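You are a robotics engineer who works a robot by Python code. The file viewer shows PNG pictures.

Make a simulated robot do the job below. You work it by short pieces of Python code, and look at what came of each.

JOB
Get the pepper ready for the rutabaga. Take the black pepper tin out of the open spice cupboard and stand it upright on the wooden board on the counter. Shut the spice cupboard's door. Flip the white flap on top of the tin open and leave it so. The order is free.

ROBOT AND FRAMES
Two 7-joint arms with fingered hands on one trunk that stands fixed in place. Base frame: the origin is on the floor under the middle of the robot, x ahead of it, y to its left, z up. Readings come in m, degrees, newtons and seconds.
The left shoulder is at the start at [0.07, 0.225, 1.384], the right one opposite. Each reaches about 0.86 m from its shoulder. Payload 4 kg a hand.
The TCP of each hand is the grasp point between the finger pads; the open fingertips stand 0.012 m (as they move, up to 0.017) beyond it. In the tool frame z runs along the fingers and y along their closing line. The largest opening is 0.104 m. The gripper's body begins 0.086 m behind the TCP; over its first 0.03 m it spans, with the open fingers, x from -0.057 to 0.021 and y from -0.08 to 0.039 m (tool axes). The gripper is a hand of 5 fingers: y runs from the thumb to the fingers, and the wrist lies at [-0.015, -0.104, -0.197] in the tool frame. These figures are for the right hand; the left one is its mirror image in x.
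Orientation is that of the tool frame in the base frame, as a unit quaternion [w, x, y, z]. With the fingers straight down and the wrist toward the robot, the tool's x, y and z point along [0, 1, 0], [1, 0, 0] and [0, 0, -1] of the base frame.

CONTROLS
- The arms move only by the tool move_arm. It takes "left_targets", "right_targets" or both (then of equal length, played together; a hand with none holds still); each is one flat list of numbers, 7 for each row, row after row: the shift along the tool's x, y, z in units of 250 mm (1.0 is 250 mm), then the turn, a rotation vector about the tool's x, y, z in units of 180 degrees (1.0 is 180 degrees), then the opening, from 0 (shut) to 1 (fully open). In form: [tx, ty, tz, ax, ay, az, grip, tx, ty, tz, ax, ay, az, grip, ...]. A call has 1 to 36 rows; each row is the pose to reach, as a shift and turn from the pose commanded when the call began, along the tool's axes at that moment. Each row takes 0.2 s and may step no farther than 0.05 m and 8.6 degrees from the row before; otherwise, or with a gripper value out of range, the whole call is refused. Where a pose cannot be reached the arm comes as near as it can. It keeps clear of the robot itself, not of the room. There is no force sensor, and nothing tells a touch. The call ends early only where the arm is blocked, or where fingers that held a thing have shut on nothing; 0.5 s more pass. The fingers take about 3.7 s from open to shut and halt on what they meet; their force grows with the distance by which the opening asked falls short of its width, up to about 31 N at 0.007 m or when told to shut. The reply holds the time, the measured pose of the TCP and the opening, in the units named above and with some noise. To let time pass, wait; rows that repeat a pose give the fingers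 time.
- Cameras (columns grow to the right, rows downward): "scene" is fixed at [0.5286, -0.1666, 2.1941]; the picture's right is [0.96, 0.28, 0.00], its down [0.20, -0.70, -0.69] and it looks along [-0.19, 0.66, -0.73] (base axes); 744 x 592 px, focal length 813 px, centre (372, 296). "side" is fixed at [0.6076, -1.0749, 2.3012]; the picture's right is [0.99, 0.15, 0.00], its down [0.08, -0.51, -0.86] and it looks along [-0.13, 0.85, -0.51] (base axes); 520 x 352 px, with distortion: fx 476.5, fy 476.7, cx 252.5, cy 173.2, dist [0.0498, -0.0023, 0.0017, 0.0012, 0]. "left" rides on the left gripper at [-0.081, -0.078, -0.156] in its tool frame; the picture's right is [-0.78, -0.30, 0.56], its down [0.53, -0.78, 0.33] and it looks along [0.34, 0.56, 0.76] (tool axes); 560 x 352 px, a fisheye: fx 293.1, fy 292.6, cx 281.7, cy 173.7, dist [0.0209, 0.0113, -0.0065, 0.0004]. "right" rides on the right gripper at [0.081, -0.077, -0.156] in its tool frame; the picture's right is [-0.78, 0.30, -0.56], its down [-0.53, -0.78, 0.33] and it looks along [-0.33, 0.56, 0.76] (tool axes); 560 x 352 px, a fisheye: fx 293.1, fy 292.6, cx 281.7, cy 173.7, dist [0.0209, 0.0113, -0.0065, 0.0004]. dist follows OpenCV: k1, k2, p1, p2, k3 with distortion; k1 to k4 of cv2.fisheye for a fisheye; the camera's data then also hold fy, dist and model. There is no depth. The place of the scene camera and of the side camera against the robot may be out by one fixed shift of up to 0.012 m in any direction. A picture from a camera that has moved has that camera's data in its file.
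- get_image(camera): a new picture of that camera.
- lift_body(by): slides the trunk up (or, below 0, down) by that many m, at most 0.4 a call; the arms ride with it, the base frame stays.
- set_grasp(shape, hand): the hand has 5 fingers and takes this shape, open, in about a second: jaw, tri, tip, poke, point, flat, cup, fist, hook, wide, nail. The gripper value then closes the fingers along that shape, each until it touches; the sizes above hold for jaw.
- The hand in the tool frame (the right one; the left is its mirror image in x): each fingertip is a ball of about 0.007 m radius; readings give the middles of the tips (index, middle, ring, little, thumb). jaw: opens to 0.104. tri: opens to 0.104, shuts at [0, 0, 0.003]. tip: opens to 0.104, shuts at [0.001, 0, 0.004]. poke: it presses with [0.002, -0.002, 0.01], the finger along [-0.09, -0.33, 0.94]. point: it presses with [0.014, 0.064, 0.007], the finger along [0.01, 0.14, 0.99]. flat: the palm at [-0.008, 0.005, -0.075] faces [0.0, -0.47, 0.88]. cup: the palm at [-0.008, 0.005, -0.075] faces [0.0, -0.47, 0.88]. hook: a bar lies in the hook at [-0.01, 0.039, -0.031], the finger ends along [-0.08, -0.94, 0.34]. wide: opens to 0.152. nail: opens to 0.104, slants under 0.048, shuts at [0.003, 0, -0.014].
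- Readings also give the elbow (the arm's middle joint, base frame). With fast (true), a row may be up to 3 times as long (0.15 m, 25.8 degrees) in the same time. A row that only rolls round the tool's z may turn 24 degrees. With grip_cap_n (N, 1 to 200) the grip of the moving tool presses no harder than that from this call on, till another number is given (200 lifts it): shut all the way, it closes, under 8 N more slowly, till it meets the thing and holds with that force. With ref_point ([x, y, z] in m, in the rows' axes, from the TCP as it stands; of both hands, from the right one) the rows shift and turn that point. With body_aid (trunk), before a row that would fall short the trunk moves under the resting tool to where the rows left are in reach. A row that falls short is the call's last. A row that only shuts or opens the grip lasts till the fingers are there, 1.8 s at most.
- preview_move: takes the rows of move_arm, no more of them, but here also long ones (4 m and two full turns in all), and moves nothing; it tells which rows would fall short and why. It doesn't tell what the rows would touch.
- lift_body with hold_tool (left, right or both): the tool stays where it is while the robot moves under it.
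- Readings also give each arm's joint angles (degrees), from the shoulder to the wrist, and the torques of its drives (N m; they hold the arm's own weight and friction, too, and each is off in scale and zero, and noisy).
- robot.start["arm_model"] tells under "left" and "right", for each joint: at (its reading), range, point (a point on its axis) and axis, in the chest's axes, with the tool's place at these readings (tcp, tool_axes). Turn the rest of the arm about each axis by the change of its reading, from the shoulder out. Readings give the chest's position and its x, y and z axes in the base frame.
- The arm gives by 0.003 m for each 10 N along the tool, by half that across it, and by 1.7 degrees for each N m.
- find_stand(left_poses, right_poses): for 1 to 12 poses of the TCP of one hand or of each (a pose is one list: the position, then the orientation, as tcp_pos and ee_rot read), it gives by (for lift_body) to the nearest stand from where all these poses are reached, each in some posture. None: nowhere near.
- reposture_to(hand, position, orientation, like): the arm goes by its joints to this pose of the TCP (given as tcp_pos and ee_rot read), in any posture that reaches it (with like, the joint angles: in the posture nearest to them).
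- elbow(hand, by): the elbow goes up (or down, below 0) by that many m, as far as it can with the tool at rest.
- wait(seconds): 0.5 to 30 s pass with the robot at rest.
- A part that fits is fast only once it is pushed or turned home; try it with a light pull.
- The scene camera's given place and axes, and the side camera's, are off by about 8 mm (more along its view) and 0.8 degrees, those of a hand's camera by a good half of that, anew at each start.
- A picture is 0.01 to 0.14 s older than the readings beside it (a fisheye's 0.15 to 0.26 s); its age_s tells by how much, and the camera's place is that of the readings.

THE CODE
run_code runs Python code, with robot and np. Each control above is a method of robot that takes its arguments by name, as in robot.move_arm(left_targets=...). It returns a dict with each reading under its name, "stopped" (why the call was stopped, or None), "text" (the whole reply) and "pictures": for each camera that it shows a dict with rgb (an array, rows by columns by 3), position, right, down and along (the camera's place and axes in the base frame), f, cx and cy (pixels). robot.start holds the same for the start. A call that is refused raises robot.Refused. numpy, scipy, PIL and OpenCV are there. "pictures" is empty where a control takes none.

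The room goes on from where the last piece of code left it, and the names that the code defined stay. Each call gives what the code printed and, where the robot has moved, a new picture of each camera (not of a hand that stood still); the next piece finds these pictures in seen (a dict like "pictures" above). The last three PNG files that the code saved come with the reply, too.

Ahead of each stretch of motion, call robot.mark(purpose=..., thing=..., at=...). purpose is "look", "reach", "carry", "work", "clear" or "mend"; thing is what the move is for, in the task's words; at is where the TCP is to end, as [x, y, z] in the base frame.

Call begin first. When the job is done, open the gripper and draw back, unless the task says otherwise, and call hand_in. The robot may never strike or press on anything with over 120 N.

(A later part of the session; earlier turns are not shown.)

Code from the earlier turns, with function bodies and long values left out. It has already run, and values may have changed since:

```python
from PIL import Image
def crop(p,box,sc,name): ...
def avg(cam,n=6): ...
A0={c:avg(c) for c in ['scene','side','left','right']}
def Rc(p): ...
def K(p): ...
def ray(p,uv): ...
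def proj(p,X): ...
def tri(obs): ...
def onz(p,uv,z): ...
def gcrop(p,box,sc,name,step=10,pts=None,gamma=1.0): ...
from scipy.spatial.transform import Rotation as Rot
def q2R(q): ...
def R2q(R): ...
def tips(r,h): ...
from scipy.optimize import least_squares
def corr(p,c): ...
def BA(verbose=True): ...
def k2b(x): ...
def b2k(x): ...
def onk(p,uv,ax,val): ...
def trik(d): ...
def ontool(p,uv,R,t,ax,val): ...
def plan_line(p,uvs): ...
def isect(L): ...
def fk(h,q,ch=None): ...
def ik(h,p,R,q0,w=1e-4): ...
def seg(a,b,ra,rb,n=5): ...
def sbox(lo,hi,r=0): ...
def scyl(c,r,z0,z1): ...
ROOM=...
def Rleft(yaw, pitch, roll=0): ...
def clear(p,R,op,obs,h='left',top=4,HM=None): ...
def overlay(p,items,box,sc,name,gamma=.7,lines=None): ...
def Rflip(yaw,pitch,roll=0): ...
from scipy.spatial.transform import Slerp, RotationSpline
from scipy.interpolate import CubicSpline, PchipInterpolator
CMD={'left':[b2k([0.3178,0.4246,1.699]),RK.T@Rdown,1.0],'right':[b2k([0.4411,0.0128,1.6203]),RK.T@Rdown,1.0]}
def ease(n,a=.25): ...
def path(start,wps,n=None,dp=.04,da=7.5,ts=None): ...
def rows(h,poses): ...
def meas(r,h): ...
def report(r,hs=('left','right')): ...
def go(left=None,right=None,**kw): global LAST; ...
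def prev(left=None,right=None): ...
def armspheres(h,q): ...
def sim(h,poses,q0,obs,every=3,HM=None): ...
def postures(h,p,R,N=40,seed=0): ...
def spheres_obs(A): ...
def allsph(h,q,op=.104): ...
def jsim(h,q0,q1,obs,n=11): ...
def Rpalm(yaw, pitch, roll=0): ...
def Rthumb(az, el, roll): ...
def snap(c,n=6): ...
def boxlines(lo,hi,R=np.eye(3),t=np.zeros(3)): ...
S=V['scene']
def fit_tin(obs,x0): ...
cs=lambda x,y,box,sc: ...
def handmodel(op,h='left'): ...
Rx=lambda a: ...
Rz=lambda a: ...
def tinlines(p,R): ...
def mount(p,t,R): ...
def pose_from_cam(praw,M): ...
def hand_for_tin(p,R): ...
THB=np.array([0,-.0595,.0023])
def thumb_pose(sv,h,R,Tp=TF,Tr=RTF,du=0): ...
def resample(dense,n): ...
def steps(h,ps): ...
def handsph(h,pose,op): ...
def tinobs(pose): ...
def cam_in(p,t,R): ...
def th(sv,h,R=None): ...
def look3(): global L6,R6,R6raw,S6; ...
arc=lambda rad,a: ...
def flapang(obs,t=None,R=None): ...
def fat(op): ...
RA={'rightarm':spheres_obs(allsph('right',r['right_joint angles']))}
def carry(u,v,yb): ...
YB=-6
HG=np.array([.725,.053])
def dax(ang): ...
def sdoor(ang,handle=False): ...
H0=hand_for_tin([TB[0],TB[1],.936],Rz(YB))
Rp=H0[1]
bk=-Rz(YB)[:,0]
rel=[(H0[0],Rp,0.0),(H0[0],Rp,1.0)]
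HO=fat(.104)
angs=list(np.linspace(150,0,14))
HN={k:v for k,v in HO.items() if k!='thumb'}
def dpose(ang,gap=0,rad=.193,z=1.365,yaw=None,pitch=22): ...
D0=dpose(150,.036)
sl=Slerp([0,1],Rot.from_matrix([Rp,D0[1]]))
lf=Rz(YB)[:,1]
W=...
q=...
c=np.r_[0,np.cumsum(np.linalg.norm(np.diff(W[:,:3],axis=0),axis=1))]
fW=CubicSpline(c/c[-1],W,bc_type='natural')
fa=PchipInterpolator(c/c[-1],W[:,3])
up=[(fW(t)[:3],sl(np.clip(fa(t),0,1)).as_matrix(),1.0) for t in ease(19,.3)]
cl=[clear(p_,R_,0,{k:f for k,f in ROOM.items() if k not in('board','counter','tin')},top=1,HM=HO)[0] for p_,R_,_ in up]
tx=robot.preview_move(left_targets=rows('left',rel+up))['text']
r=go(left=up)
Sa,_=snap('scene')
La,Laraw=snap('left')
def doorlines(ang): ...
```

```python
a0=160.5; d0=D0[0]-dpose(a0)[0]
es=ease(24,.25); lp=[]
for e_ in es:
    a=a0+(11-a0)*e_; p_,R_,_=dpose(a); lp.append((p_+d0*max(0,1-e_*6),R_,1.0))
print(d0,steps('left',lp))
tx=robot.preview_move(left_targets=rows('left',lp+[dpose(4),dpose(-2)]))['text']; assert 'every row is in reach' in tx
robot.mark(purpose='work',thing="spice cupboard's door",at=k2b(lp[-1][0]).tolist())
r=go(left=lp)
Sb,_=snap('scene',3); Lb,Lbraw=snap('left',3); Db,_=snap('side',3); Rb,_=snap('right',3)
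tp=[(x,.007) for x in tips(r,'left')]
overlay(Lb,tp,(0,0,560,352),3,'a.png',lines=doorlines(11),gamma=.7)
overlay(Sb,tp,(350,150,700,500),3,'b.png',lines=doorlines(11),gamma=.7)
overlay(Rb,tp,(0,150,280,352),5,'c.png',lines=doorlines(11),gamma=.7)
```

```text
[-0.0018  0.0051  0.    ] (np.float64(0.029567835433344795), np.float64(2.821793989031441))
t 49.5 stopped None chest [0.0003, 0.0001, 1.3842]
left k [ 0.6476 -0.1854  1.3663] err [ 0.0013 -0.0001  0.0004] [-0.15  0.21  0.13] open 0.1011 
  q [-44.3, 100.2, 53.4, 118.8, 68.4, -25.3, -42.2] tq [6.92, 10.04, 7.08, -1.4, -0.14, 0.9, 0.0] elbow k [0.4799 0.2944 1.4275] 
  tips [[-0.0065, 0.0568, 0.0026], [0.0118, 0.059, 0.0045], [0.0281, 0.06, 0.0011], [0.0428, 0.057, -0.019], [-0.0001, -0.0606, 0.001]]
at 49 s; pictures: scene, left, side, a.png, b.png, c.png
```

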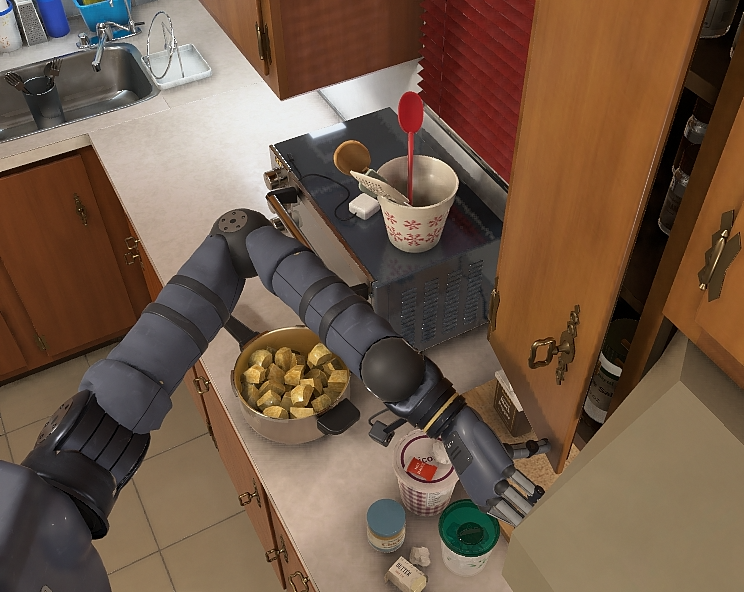

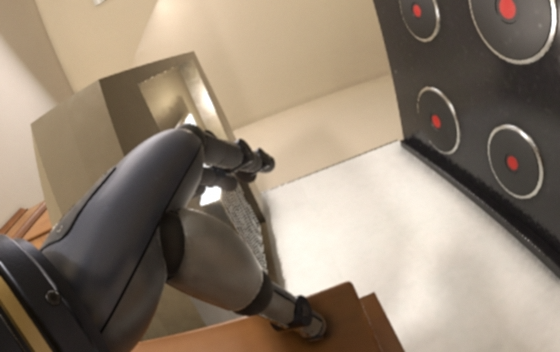

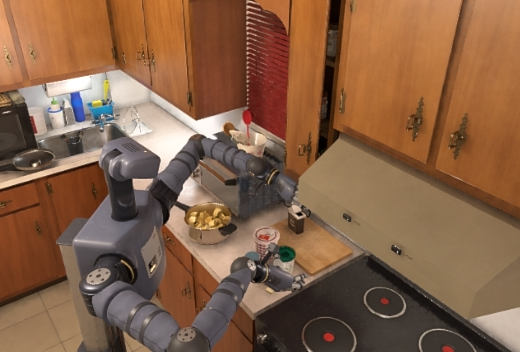

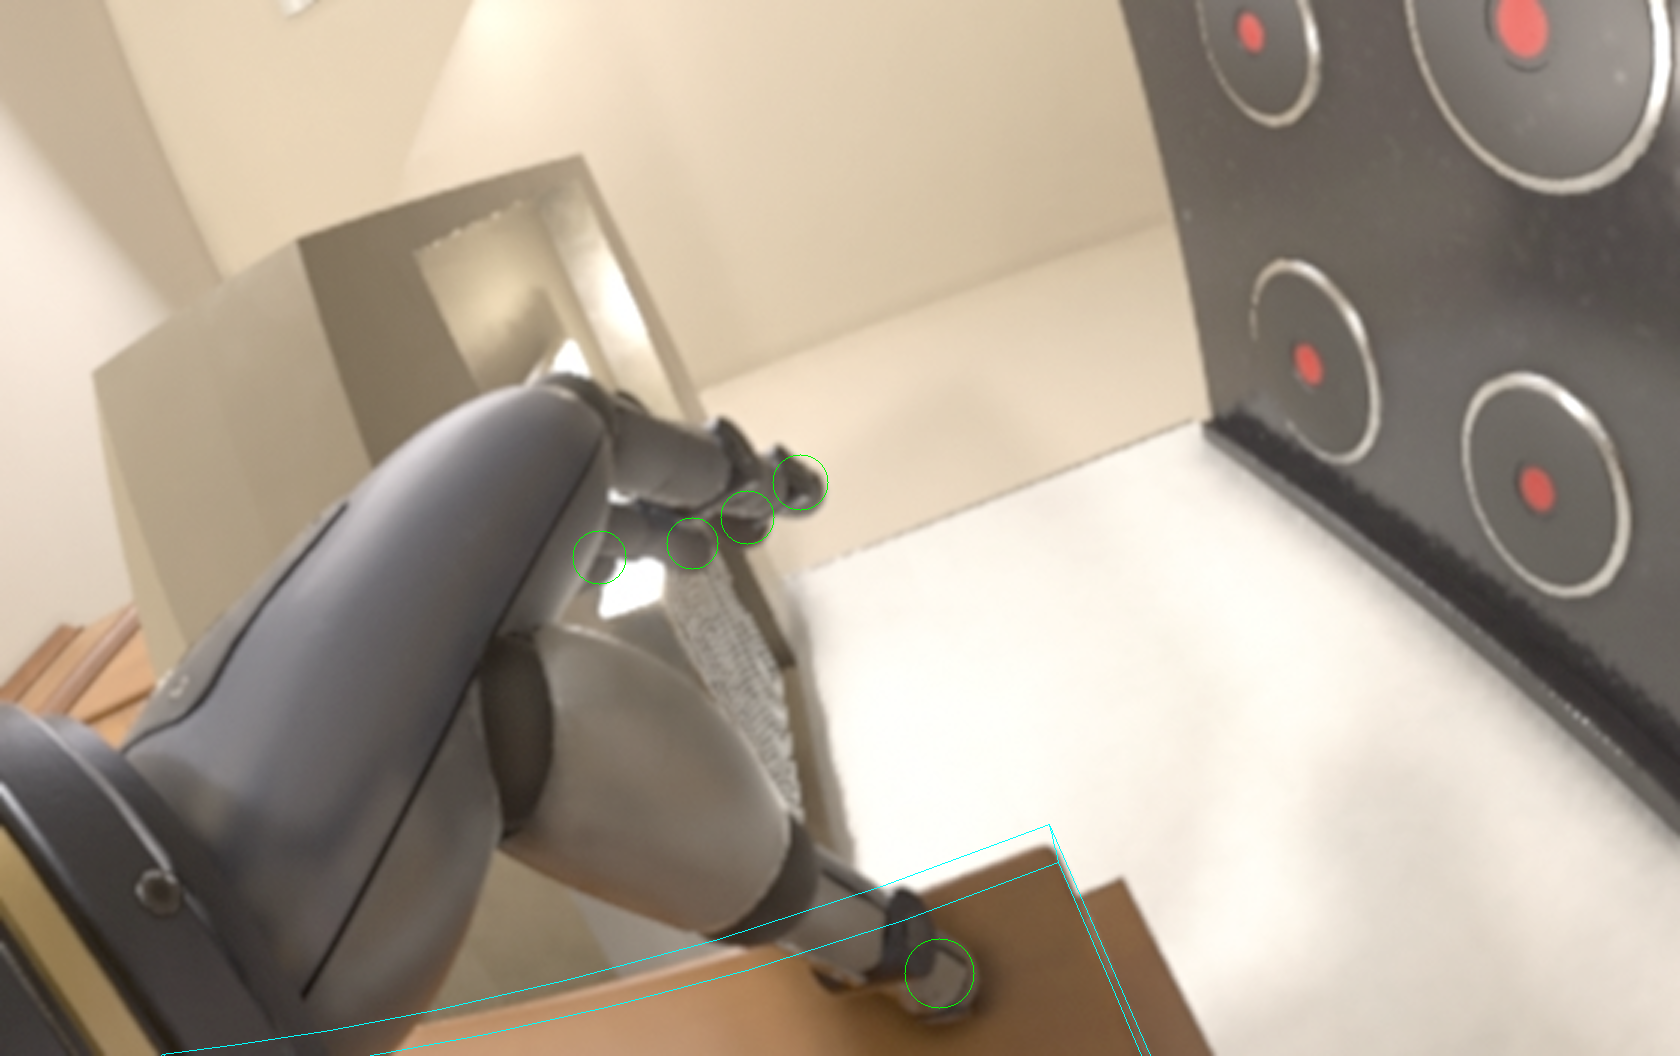

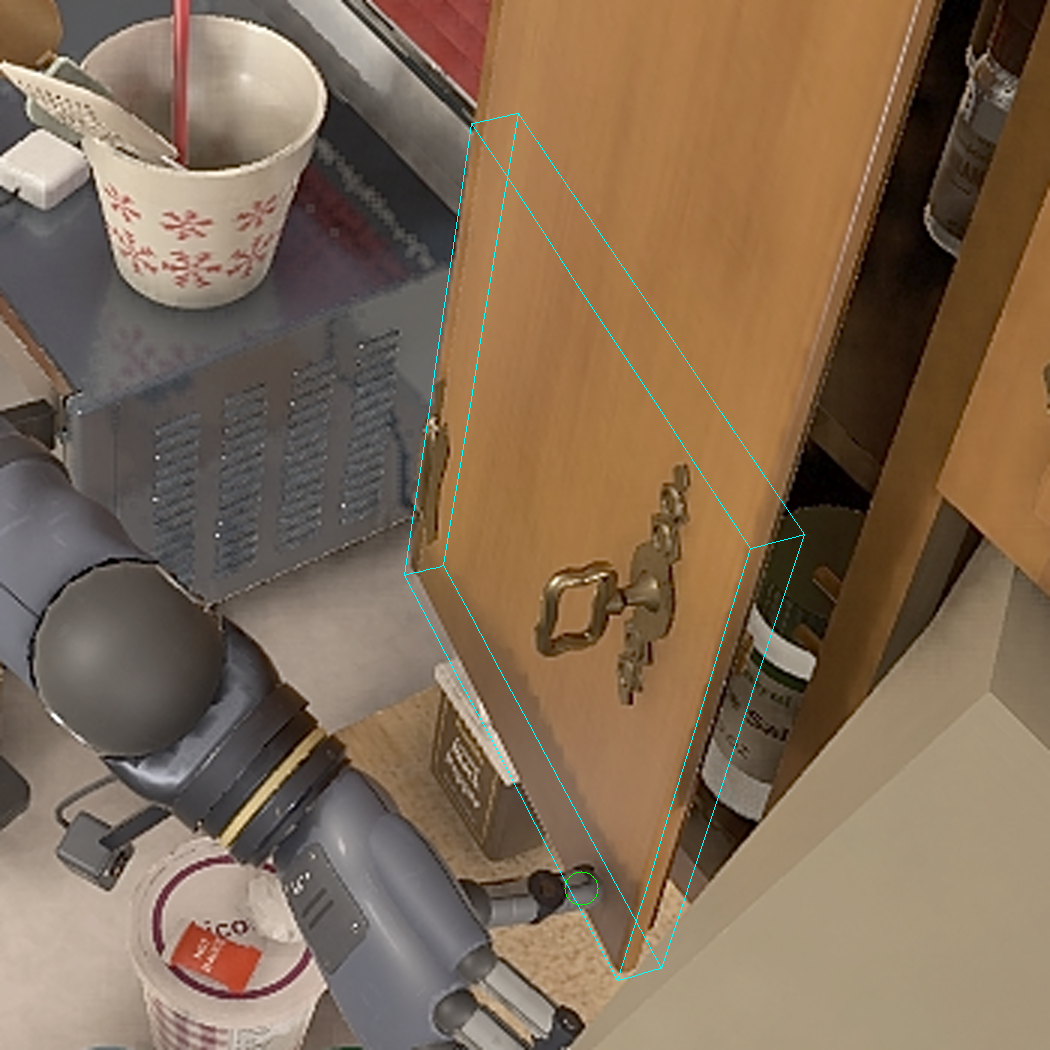

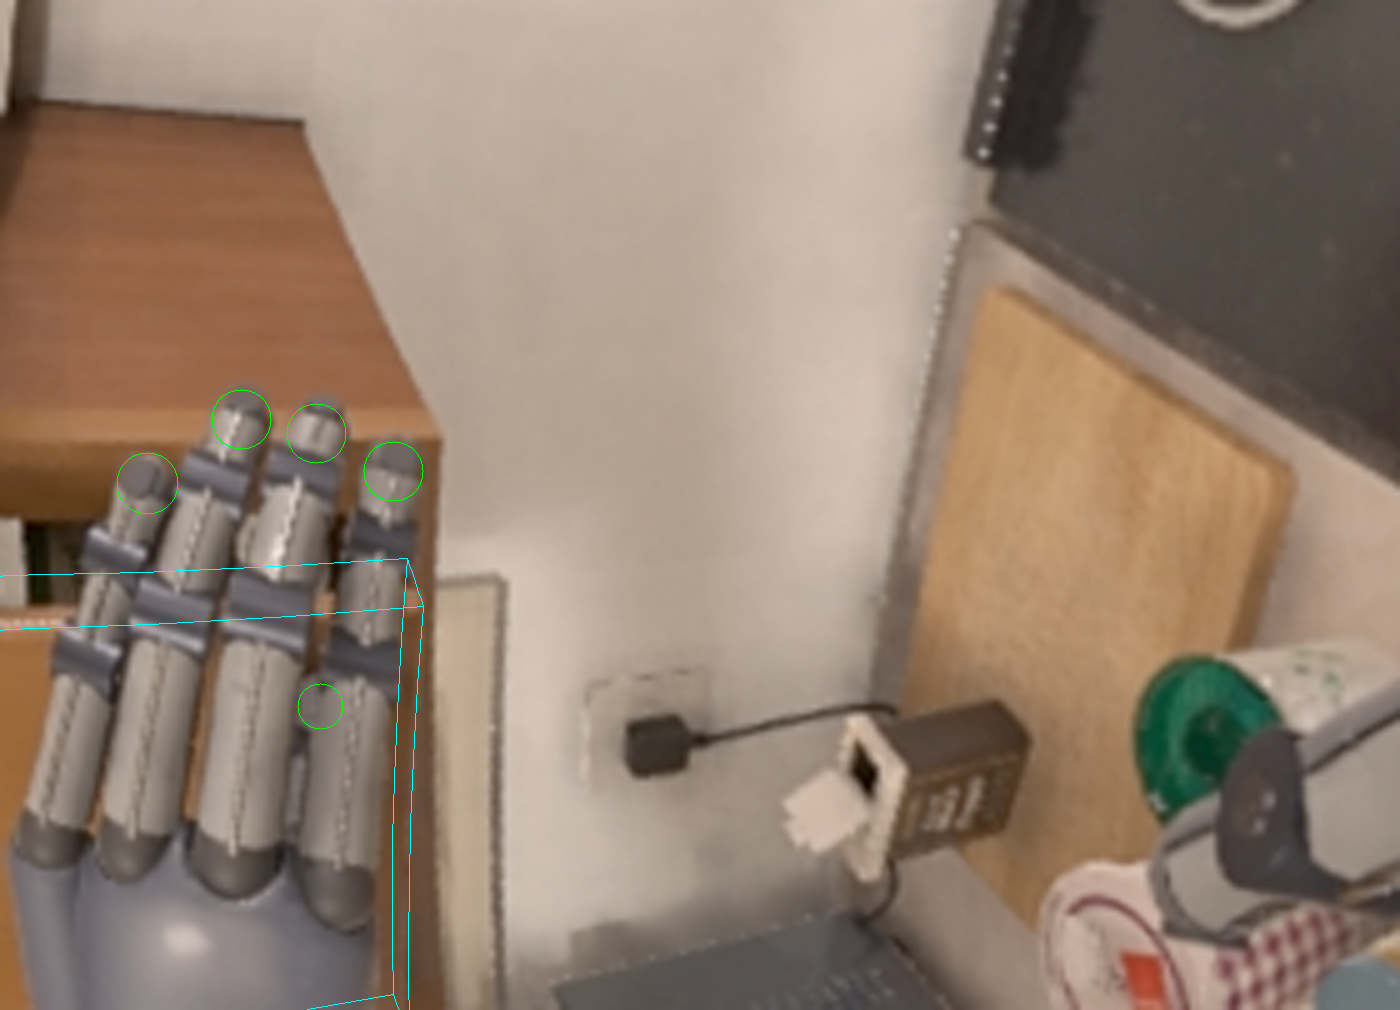

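```python
lp=[dpose(a) for a in (9.5,7,4.5,2.5,.8,-.6,-1.6,-2.2)]
robot.mark(purpose='work',thing="spice cupboard's door",at=k2b(lp[-1][0]).tolist())
r=go(left=lp); print(b2k(tips(r,'left')[4]))
def lookdoor():
    global Sb,Lb,Db,Rb
    Sb,_=snap('scene',4); Lb,_=snap('left',4); Db,_=snap('side',3); Rb,_=snap('right',4)
    gcrop(Lb,(150,200,450,352),4,'a.png',20,gamma=.7)
    gcrop(Sb,(470,200,700,500),4,'b.png',20,gamma=.7)
    gcrop(Rb,(0,190,140,352),7,'c.png',20,gamma=.7)
lookdoor()
```

```text
t 51.3 stopped None chest [-0.0018, -0.0, 1.3837]
left k [ 0.6913 -0.1952  1.3681] err [-0.0025 -0.0019  0.0022] [-0.12  0.02  0.34] open 0.1008 
  q [-46.3, 105.2, 52.3, 110.8, 65.6, -22.5, -38.4] tq [8.27, 10.3, 7.26, -3.75, -0.72, 0.69, -0.06] elbow k [0.4891 0.2747 1.4486] 
  tips [[-0.0065, 0.0568, 0.0026], [0.0118, 0.059, 0.0045], [0.0281, 0.06, 0.0011], [0.0428, 0.057, -0.019], [-0.0009, -0.0597, 0.0015]]
[ 0.7172 -0.1414  1.3666]
at 51 s; pictures: scene, left, side, a.png, b.png, c.png
```

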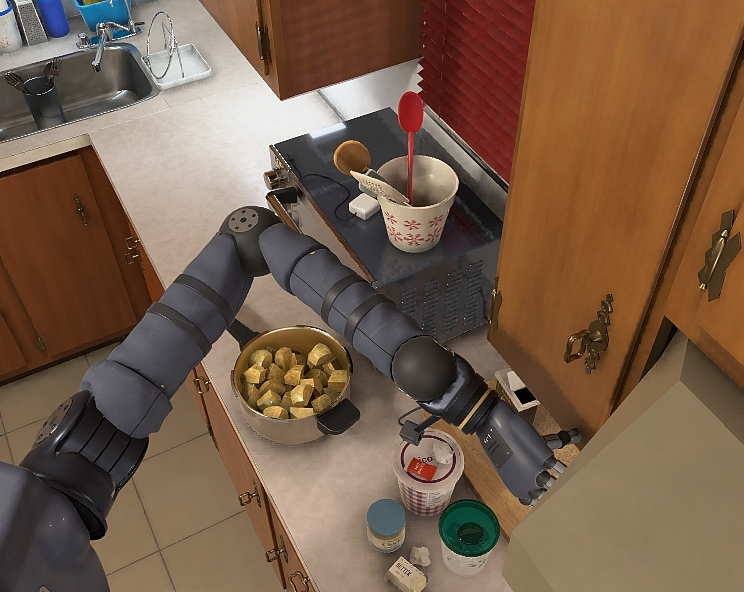

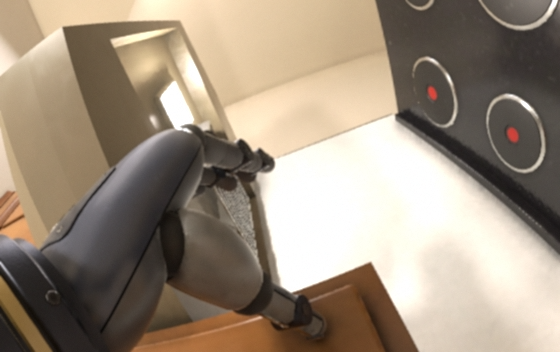

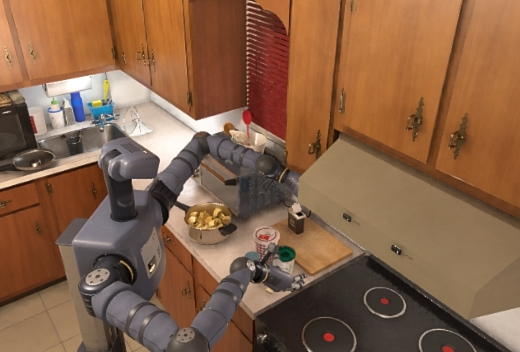

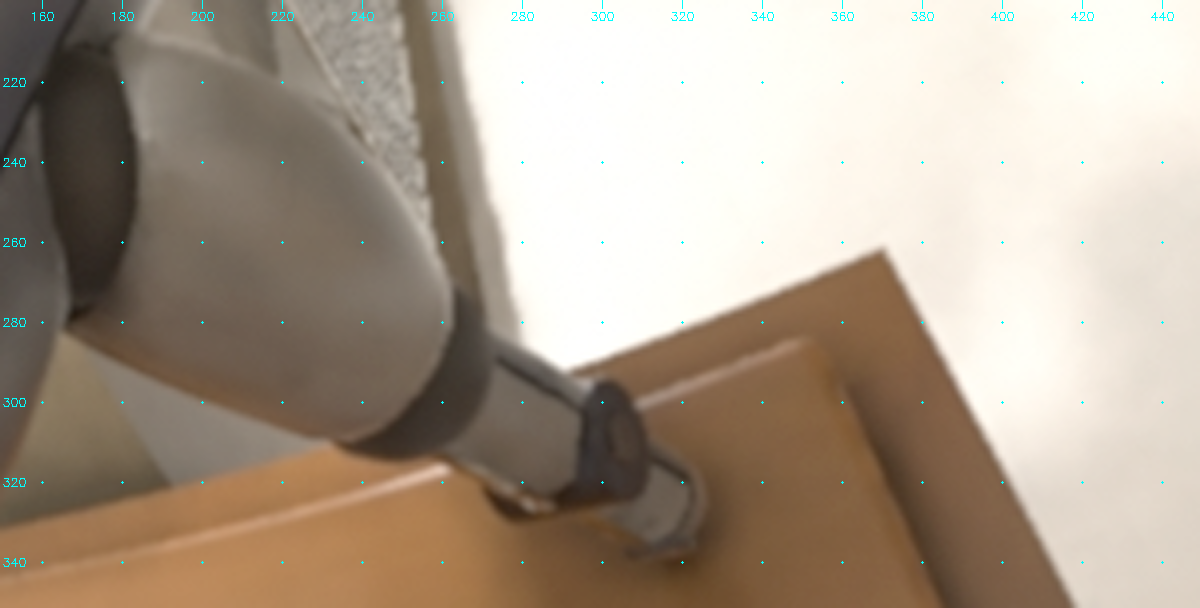

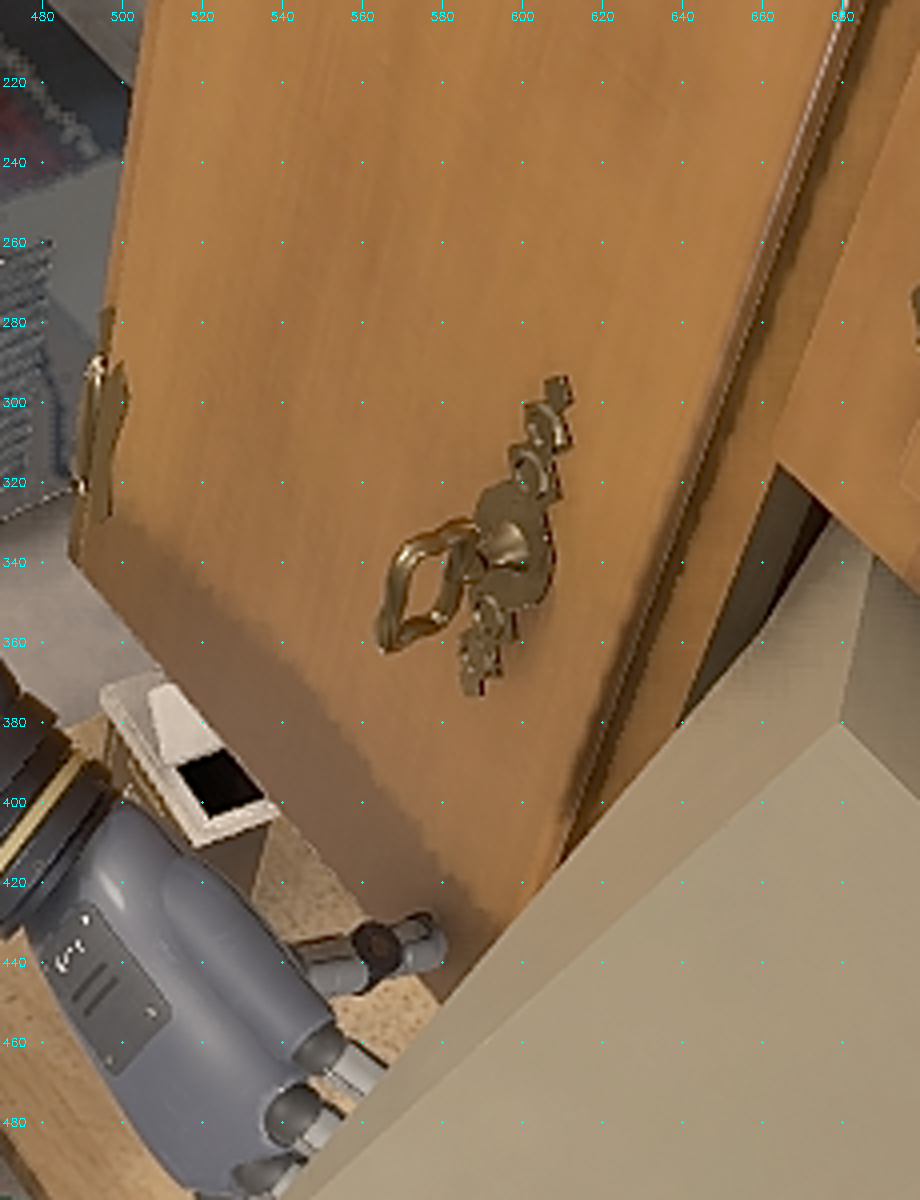

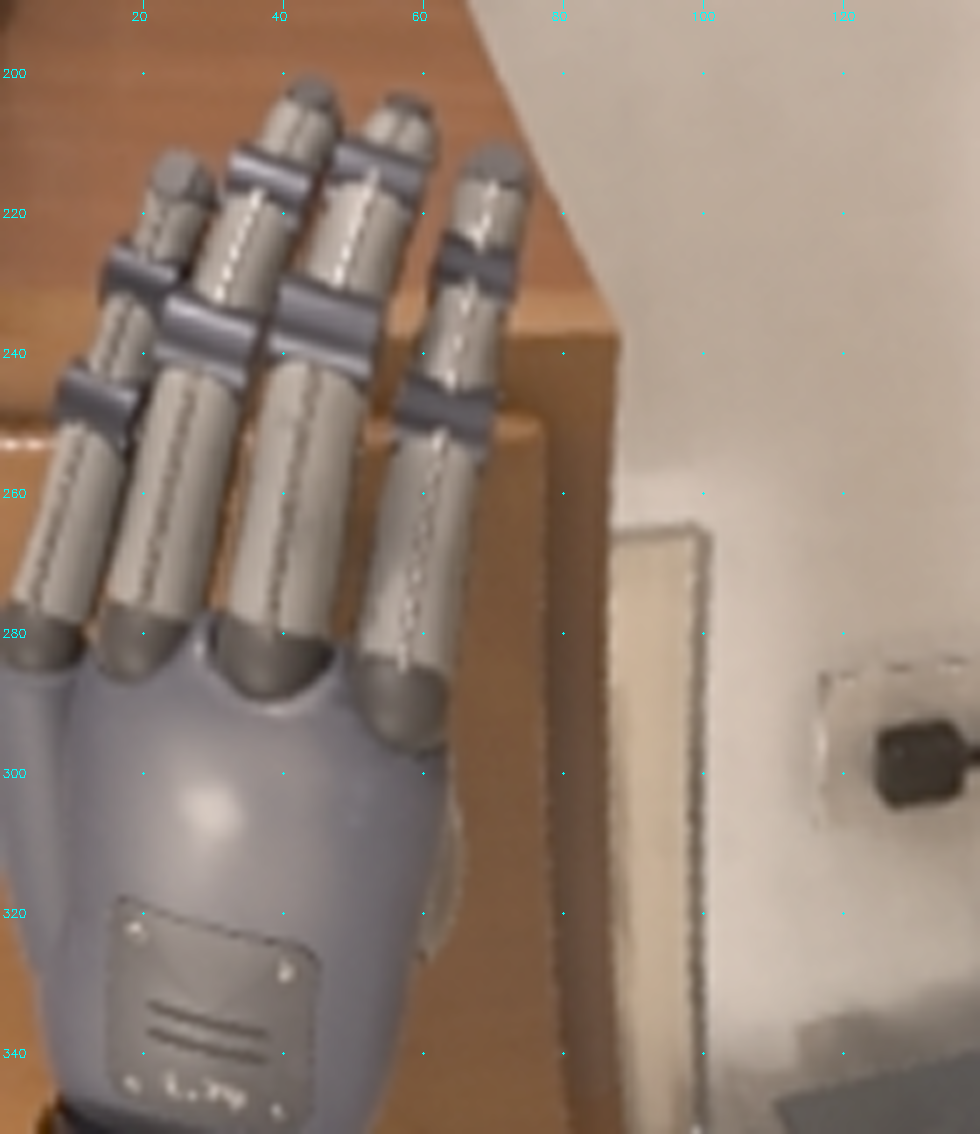

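```python
def edgefit(p,a,b,w=3,n=40):
    from scipy.ndimage import map_coordinates
    a=np.array(a,float);b=np.array(b,float);d=(b-a)/np.linalg.norm(b-a);nn=np.array([-d[1],d[0]]); out=[]
    for t in np.linspace(0,1,n):
        c=a+(b-a)*t; ss=np.arange(-w,w+.01,.1); P=c+ss[:,None]*nn
        v=np.stack([map_coordinates(p['rgb'][...,k].astype(float),[P[:,1],P[:,0]],order=3,prefilter=False) for k in range(3)],1)
        out.append(P[np.argmax(np.linalg.norm(np.gradient(v,axis=0),axis=1))])
    return np.array(out)
def edgeang(p,a,b,z):
    E=np.array([onk(p,uv,2,z) for uv in edgefit(p,a,b)])
    o=least_squares(lambda x:x[0]*E[:,1]+x[1]-E[:,0],[0,.72],loss='cauchy',f_scale=.0003); return np.degrees(np.arctan(o.x[0])).round(2),o.x[1].round(4),np.median(np.abs(o.fun)).round(5)
print('door bottom',edgeang(Sb,(490,343),(578,447.5),1.335))
print('frame bottom',edgeang(S,(492,345),(577,446),1.318))
print('corner',trik([(Lb,(352.5,283)),(Rb,(77.5,250.5))]),'frame corner',trik([(Lb,(370.3,261.3)),(Rb,(88.3,237.3))]))
```

```text
door bottom (np.float64(-0.18), np.float64(0.7273), np.float64(0.00026))
frame bottom (np.float64(-0.05), np.float64(0.7364), np.float64(0.00017))
corner (array([ 0.7294, -0.1626,  1.3345]), [[0.9, -0.6], [-0.4, 0.0]]) frame corner (array([ 0.7379, -0.1796,  1.3161]), [[0.8, -0.5], [-0.4, -0.0]])
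at 51 s; pictures: none, as the robot has not moved
```

```python
E=(CMD['left'][0]+[-.10,.01,-.02],CMD['left'][1],1.0); lp=path(CMD['left'],[E],dp=.03)
sim('left',lp,r['left_joint angles'],{**ROOM,**RA,'door':sdoor(-1.5),'handle':sdoor(0,True)},1,HM=HO)
tx=robot.preview_move(left_targets=rows('left',lp))['text']; assert 'every row is in reach' in tx
robot.mark(purpose='clear',thing="spice cupboard's door",at=k2b(E[0]).tolist())
r=go(left=lp)
Sc,_=snap('scene',4); Rc_,_=snap('right',4); Dc,_=snap('side',4)
print('door bottom',edgeang(Sc,(490,343),(578,447.5),1.335))
gcrop(Sc,(400,280,660,500),4,'a.png',20,gamma=.8); gcrop(Rc_,(20,190,290,352),5,'b.png',20,gamma=.8)
a=Dc['rgb'].astype(float); b_=A0['side']['rgb'].astype(float); a2=Sc['rgb'].astype(float); b2=A0['scene']['rgb'].astype(float)
Image.fromarray(np.clip(np.abs(a2*np.median(b2/(a2+1))-b2)*3,0,255).astype(np.uint8)).save('c.png')
```

```text
0 [ 0.682 -0.192  1.363] [-46. 104.  53. 113.  63. -24. -36.] e0.000 elb [0.49 0.28 1.44] [(0.0097, 'thumb', 'door')] (0.107, 'handle')
1 [ 0.656 -0.19   1.358] [-47. 102.  54. 119.  56. -27. -30.] e0.000 elb [0.48 0.29 1.43] [(0.0337, 'thumb', 'handle')] (0.131, 'handle')
2 [ 0.631 -0.187  1.353] [-48. 101.  55. 124.  51. -30. -24.] e0.000 elb [0.48 0.29 1.43] [(0.0493, 'thumb', 'handle')] (0.155, 'handle')
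3 [ 0.606 -0.185  1.348] [-48.  99.  56. 129.  46. -33. -19.] e0.000 elb [0.48 0.3  1.42] [(0.0656, 'little', 'hood')] (0.179, 'handle')
4 [ 0.594 -0.183  1.346] [-48.  99.  56. 131.  44. -35. -16.] e0.000 elb [0.48 0.3  1.42] [(0.0683, 'little', 'hood')] (0.19, 'handle')
t 52.6 stopped None chest [-0.0003, -0.0003, 1.3833]
left k [ 0.5928 -0.1838  1.3463] err [-0.001  -0.0005  0.0004] [-0.15  0.03  0.19] open 0.1008 
  q [-47.1, 99.4, 54.9, 131.6, 42.9, -35.0, -15.2] tq [6.82, 9.33, 6.54, -1.72, -0.43, 0.64, 0.02] elbow k [0.477 0.296 1.422] 
  tips [[-0.0065, 0.0568, 0.0026], [0.0118, 0.059, 0.0045], [0.0281, 0.06, 0.0011], [0.0428, 0.057, -0.019], [-0.0001, -0.0588, 0.0022]]
door bottom (np.float64(-0.05), np.float64(0.7272), np.float64(0.00027))
at 53 s; pictures: scene, left, side, a.png, b.png, c.png
```

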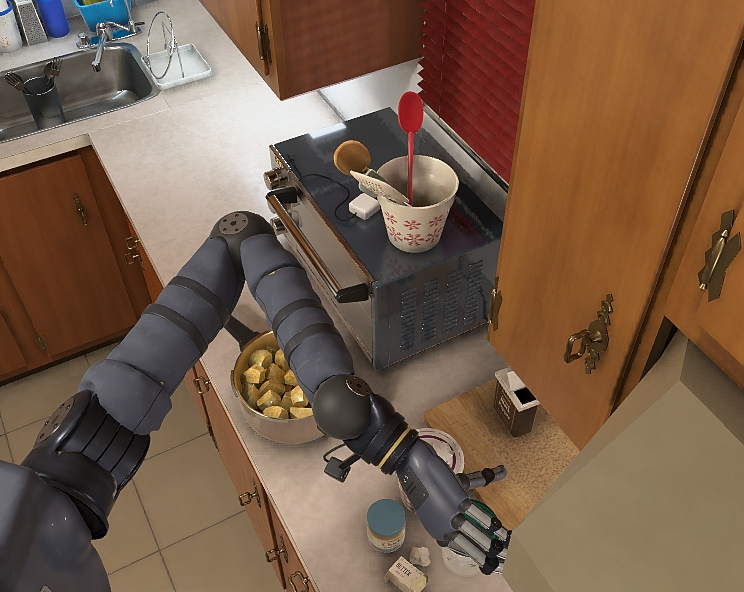

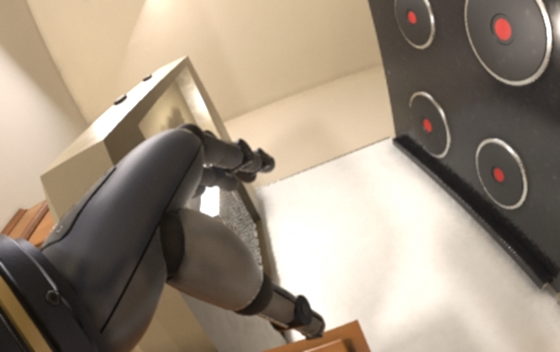

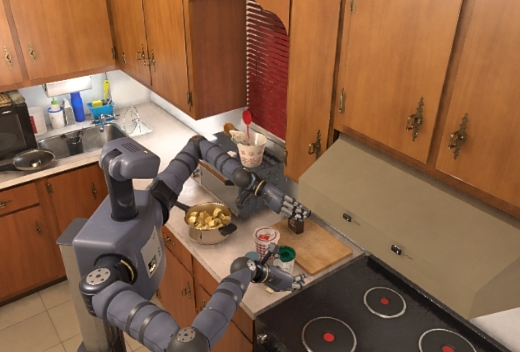

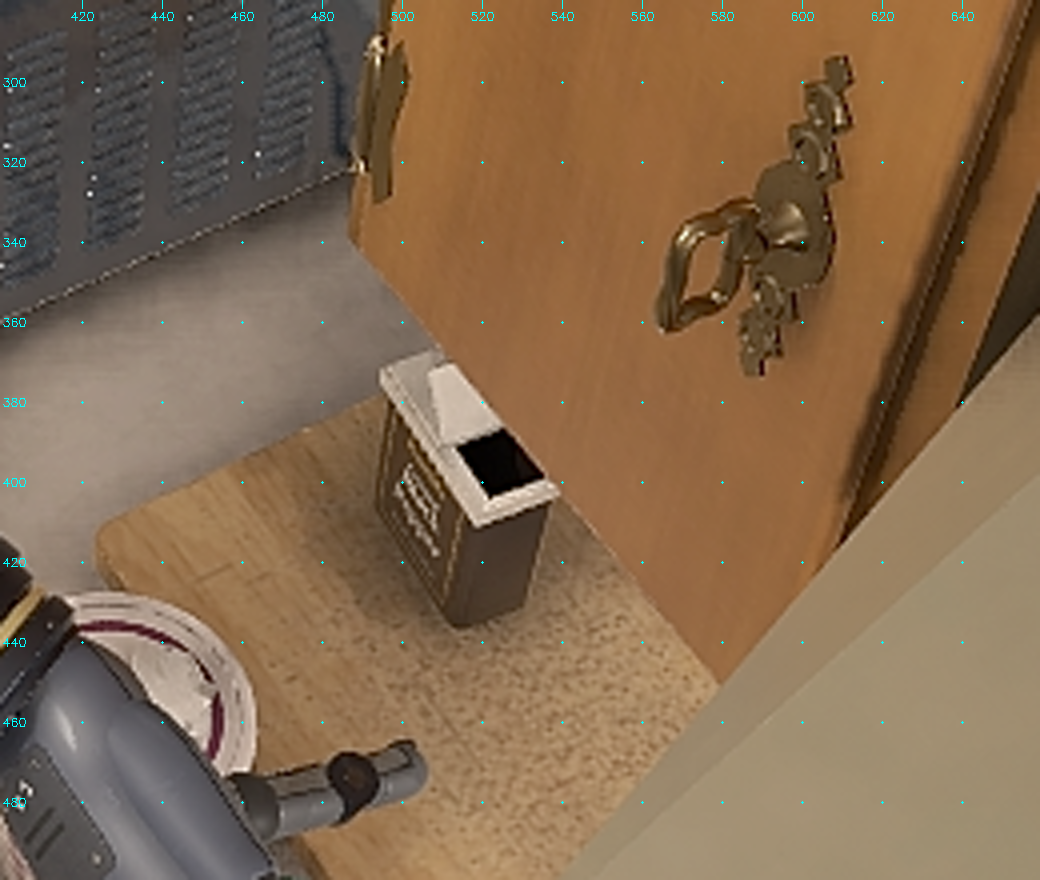

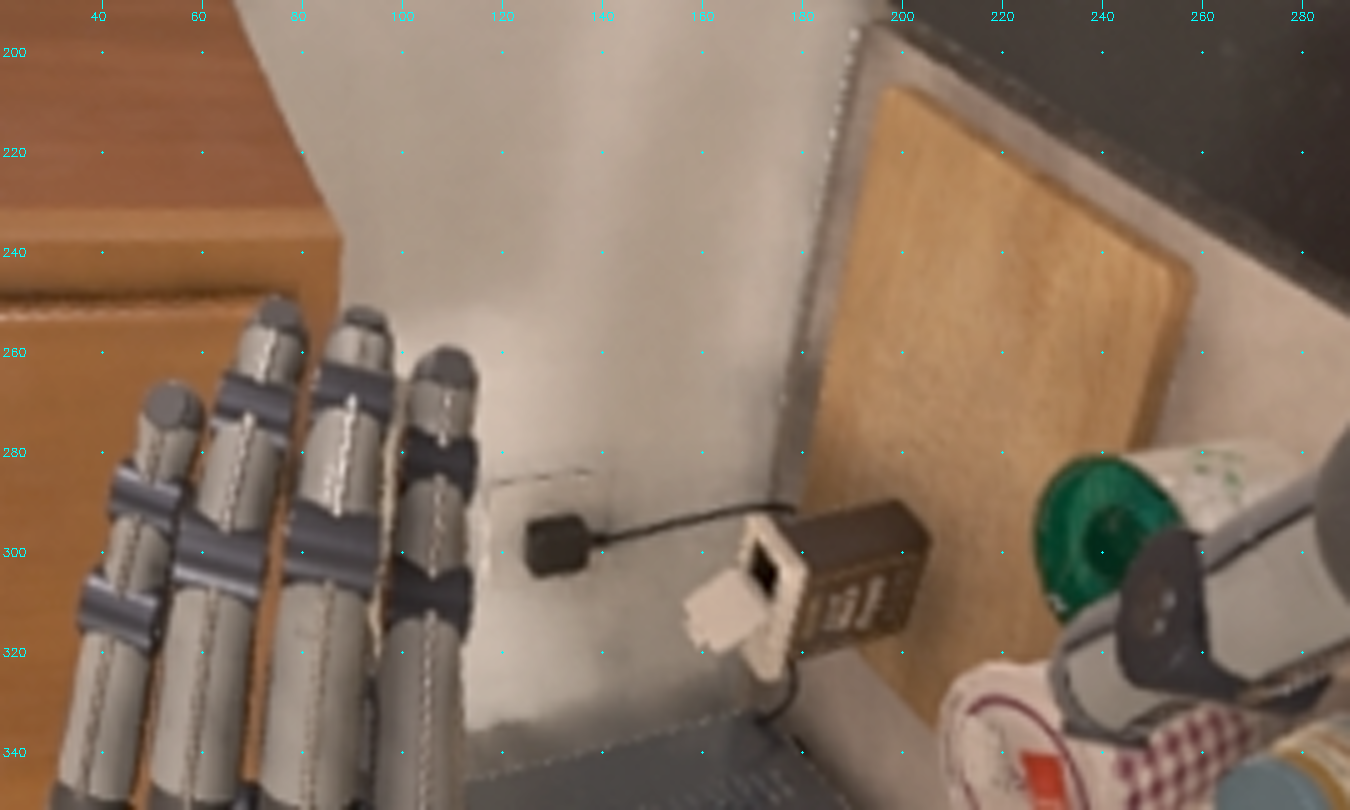

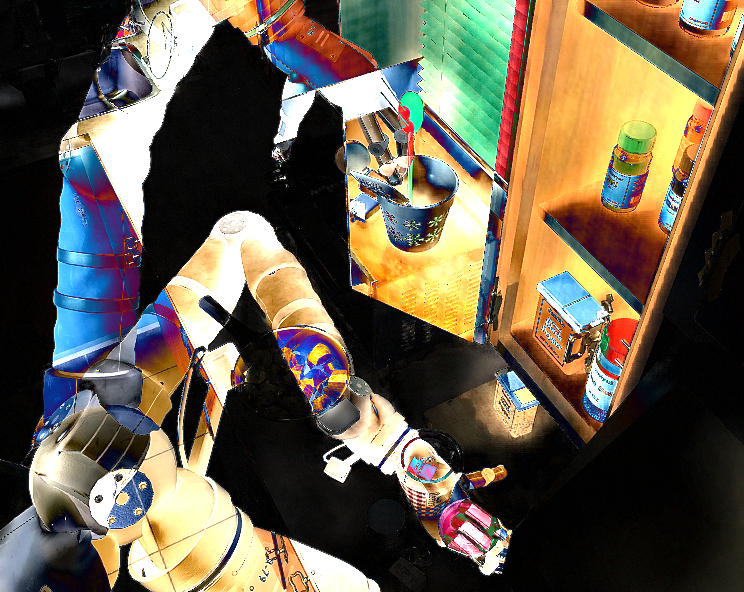

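Request:
hand_in()

```text
Handed in.
```

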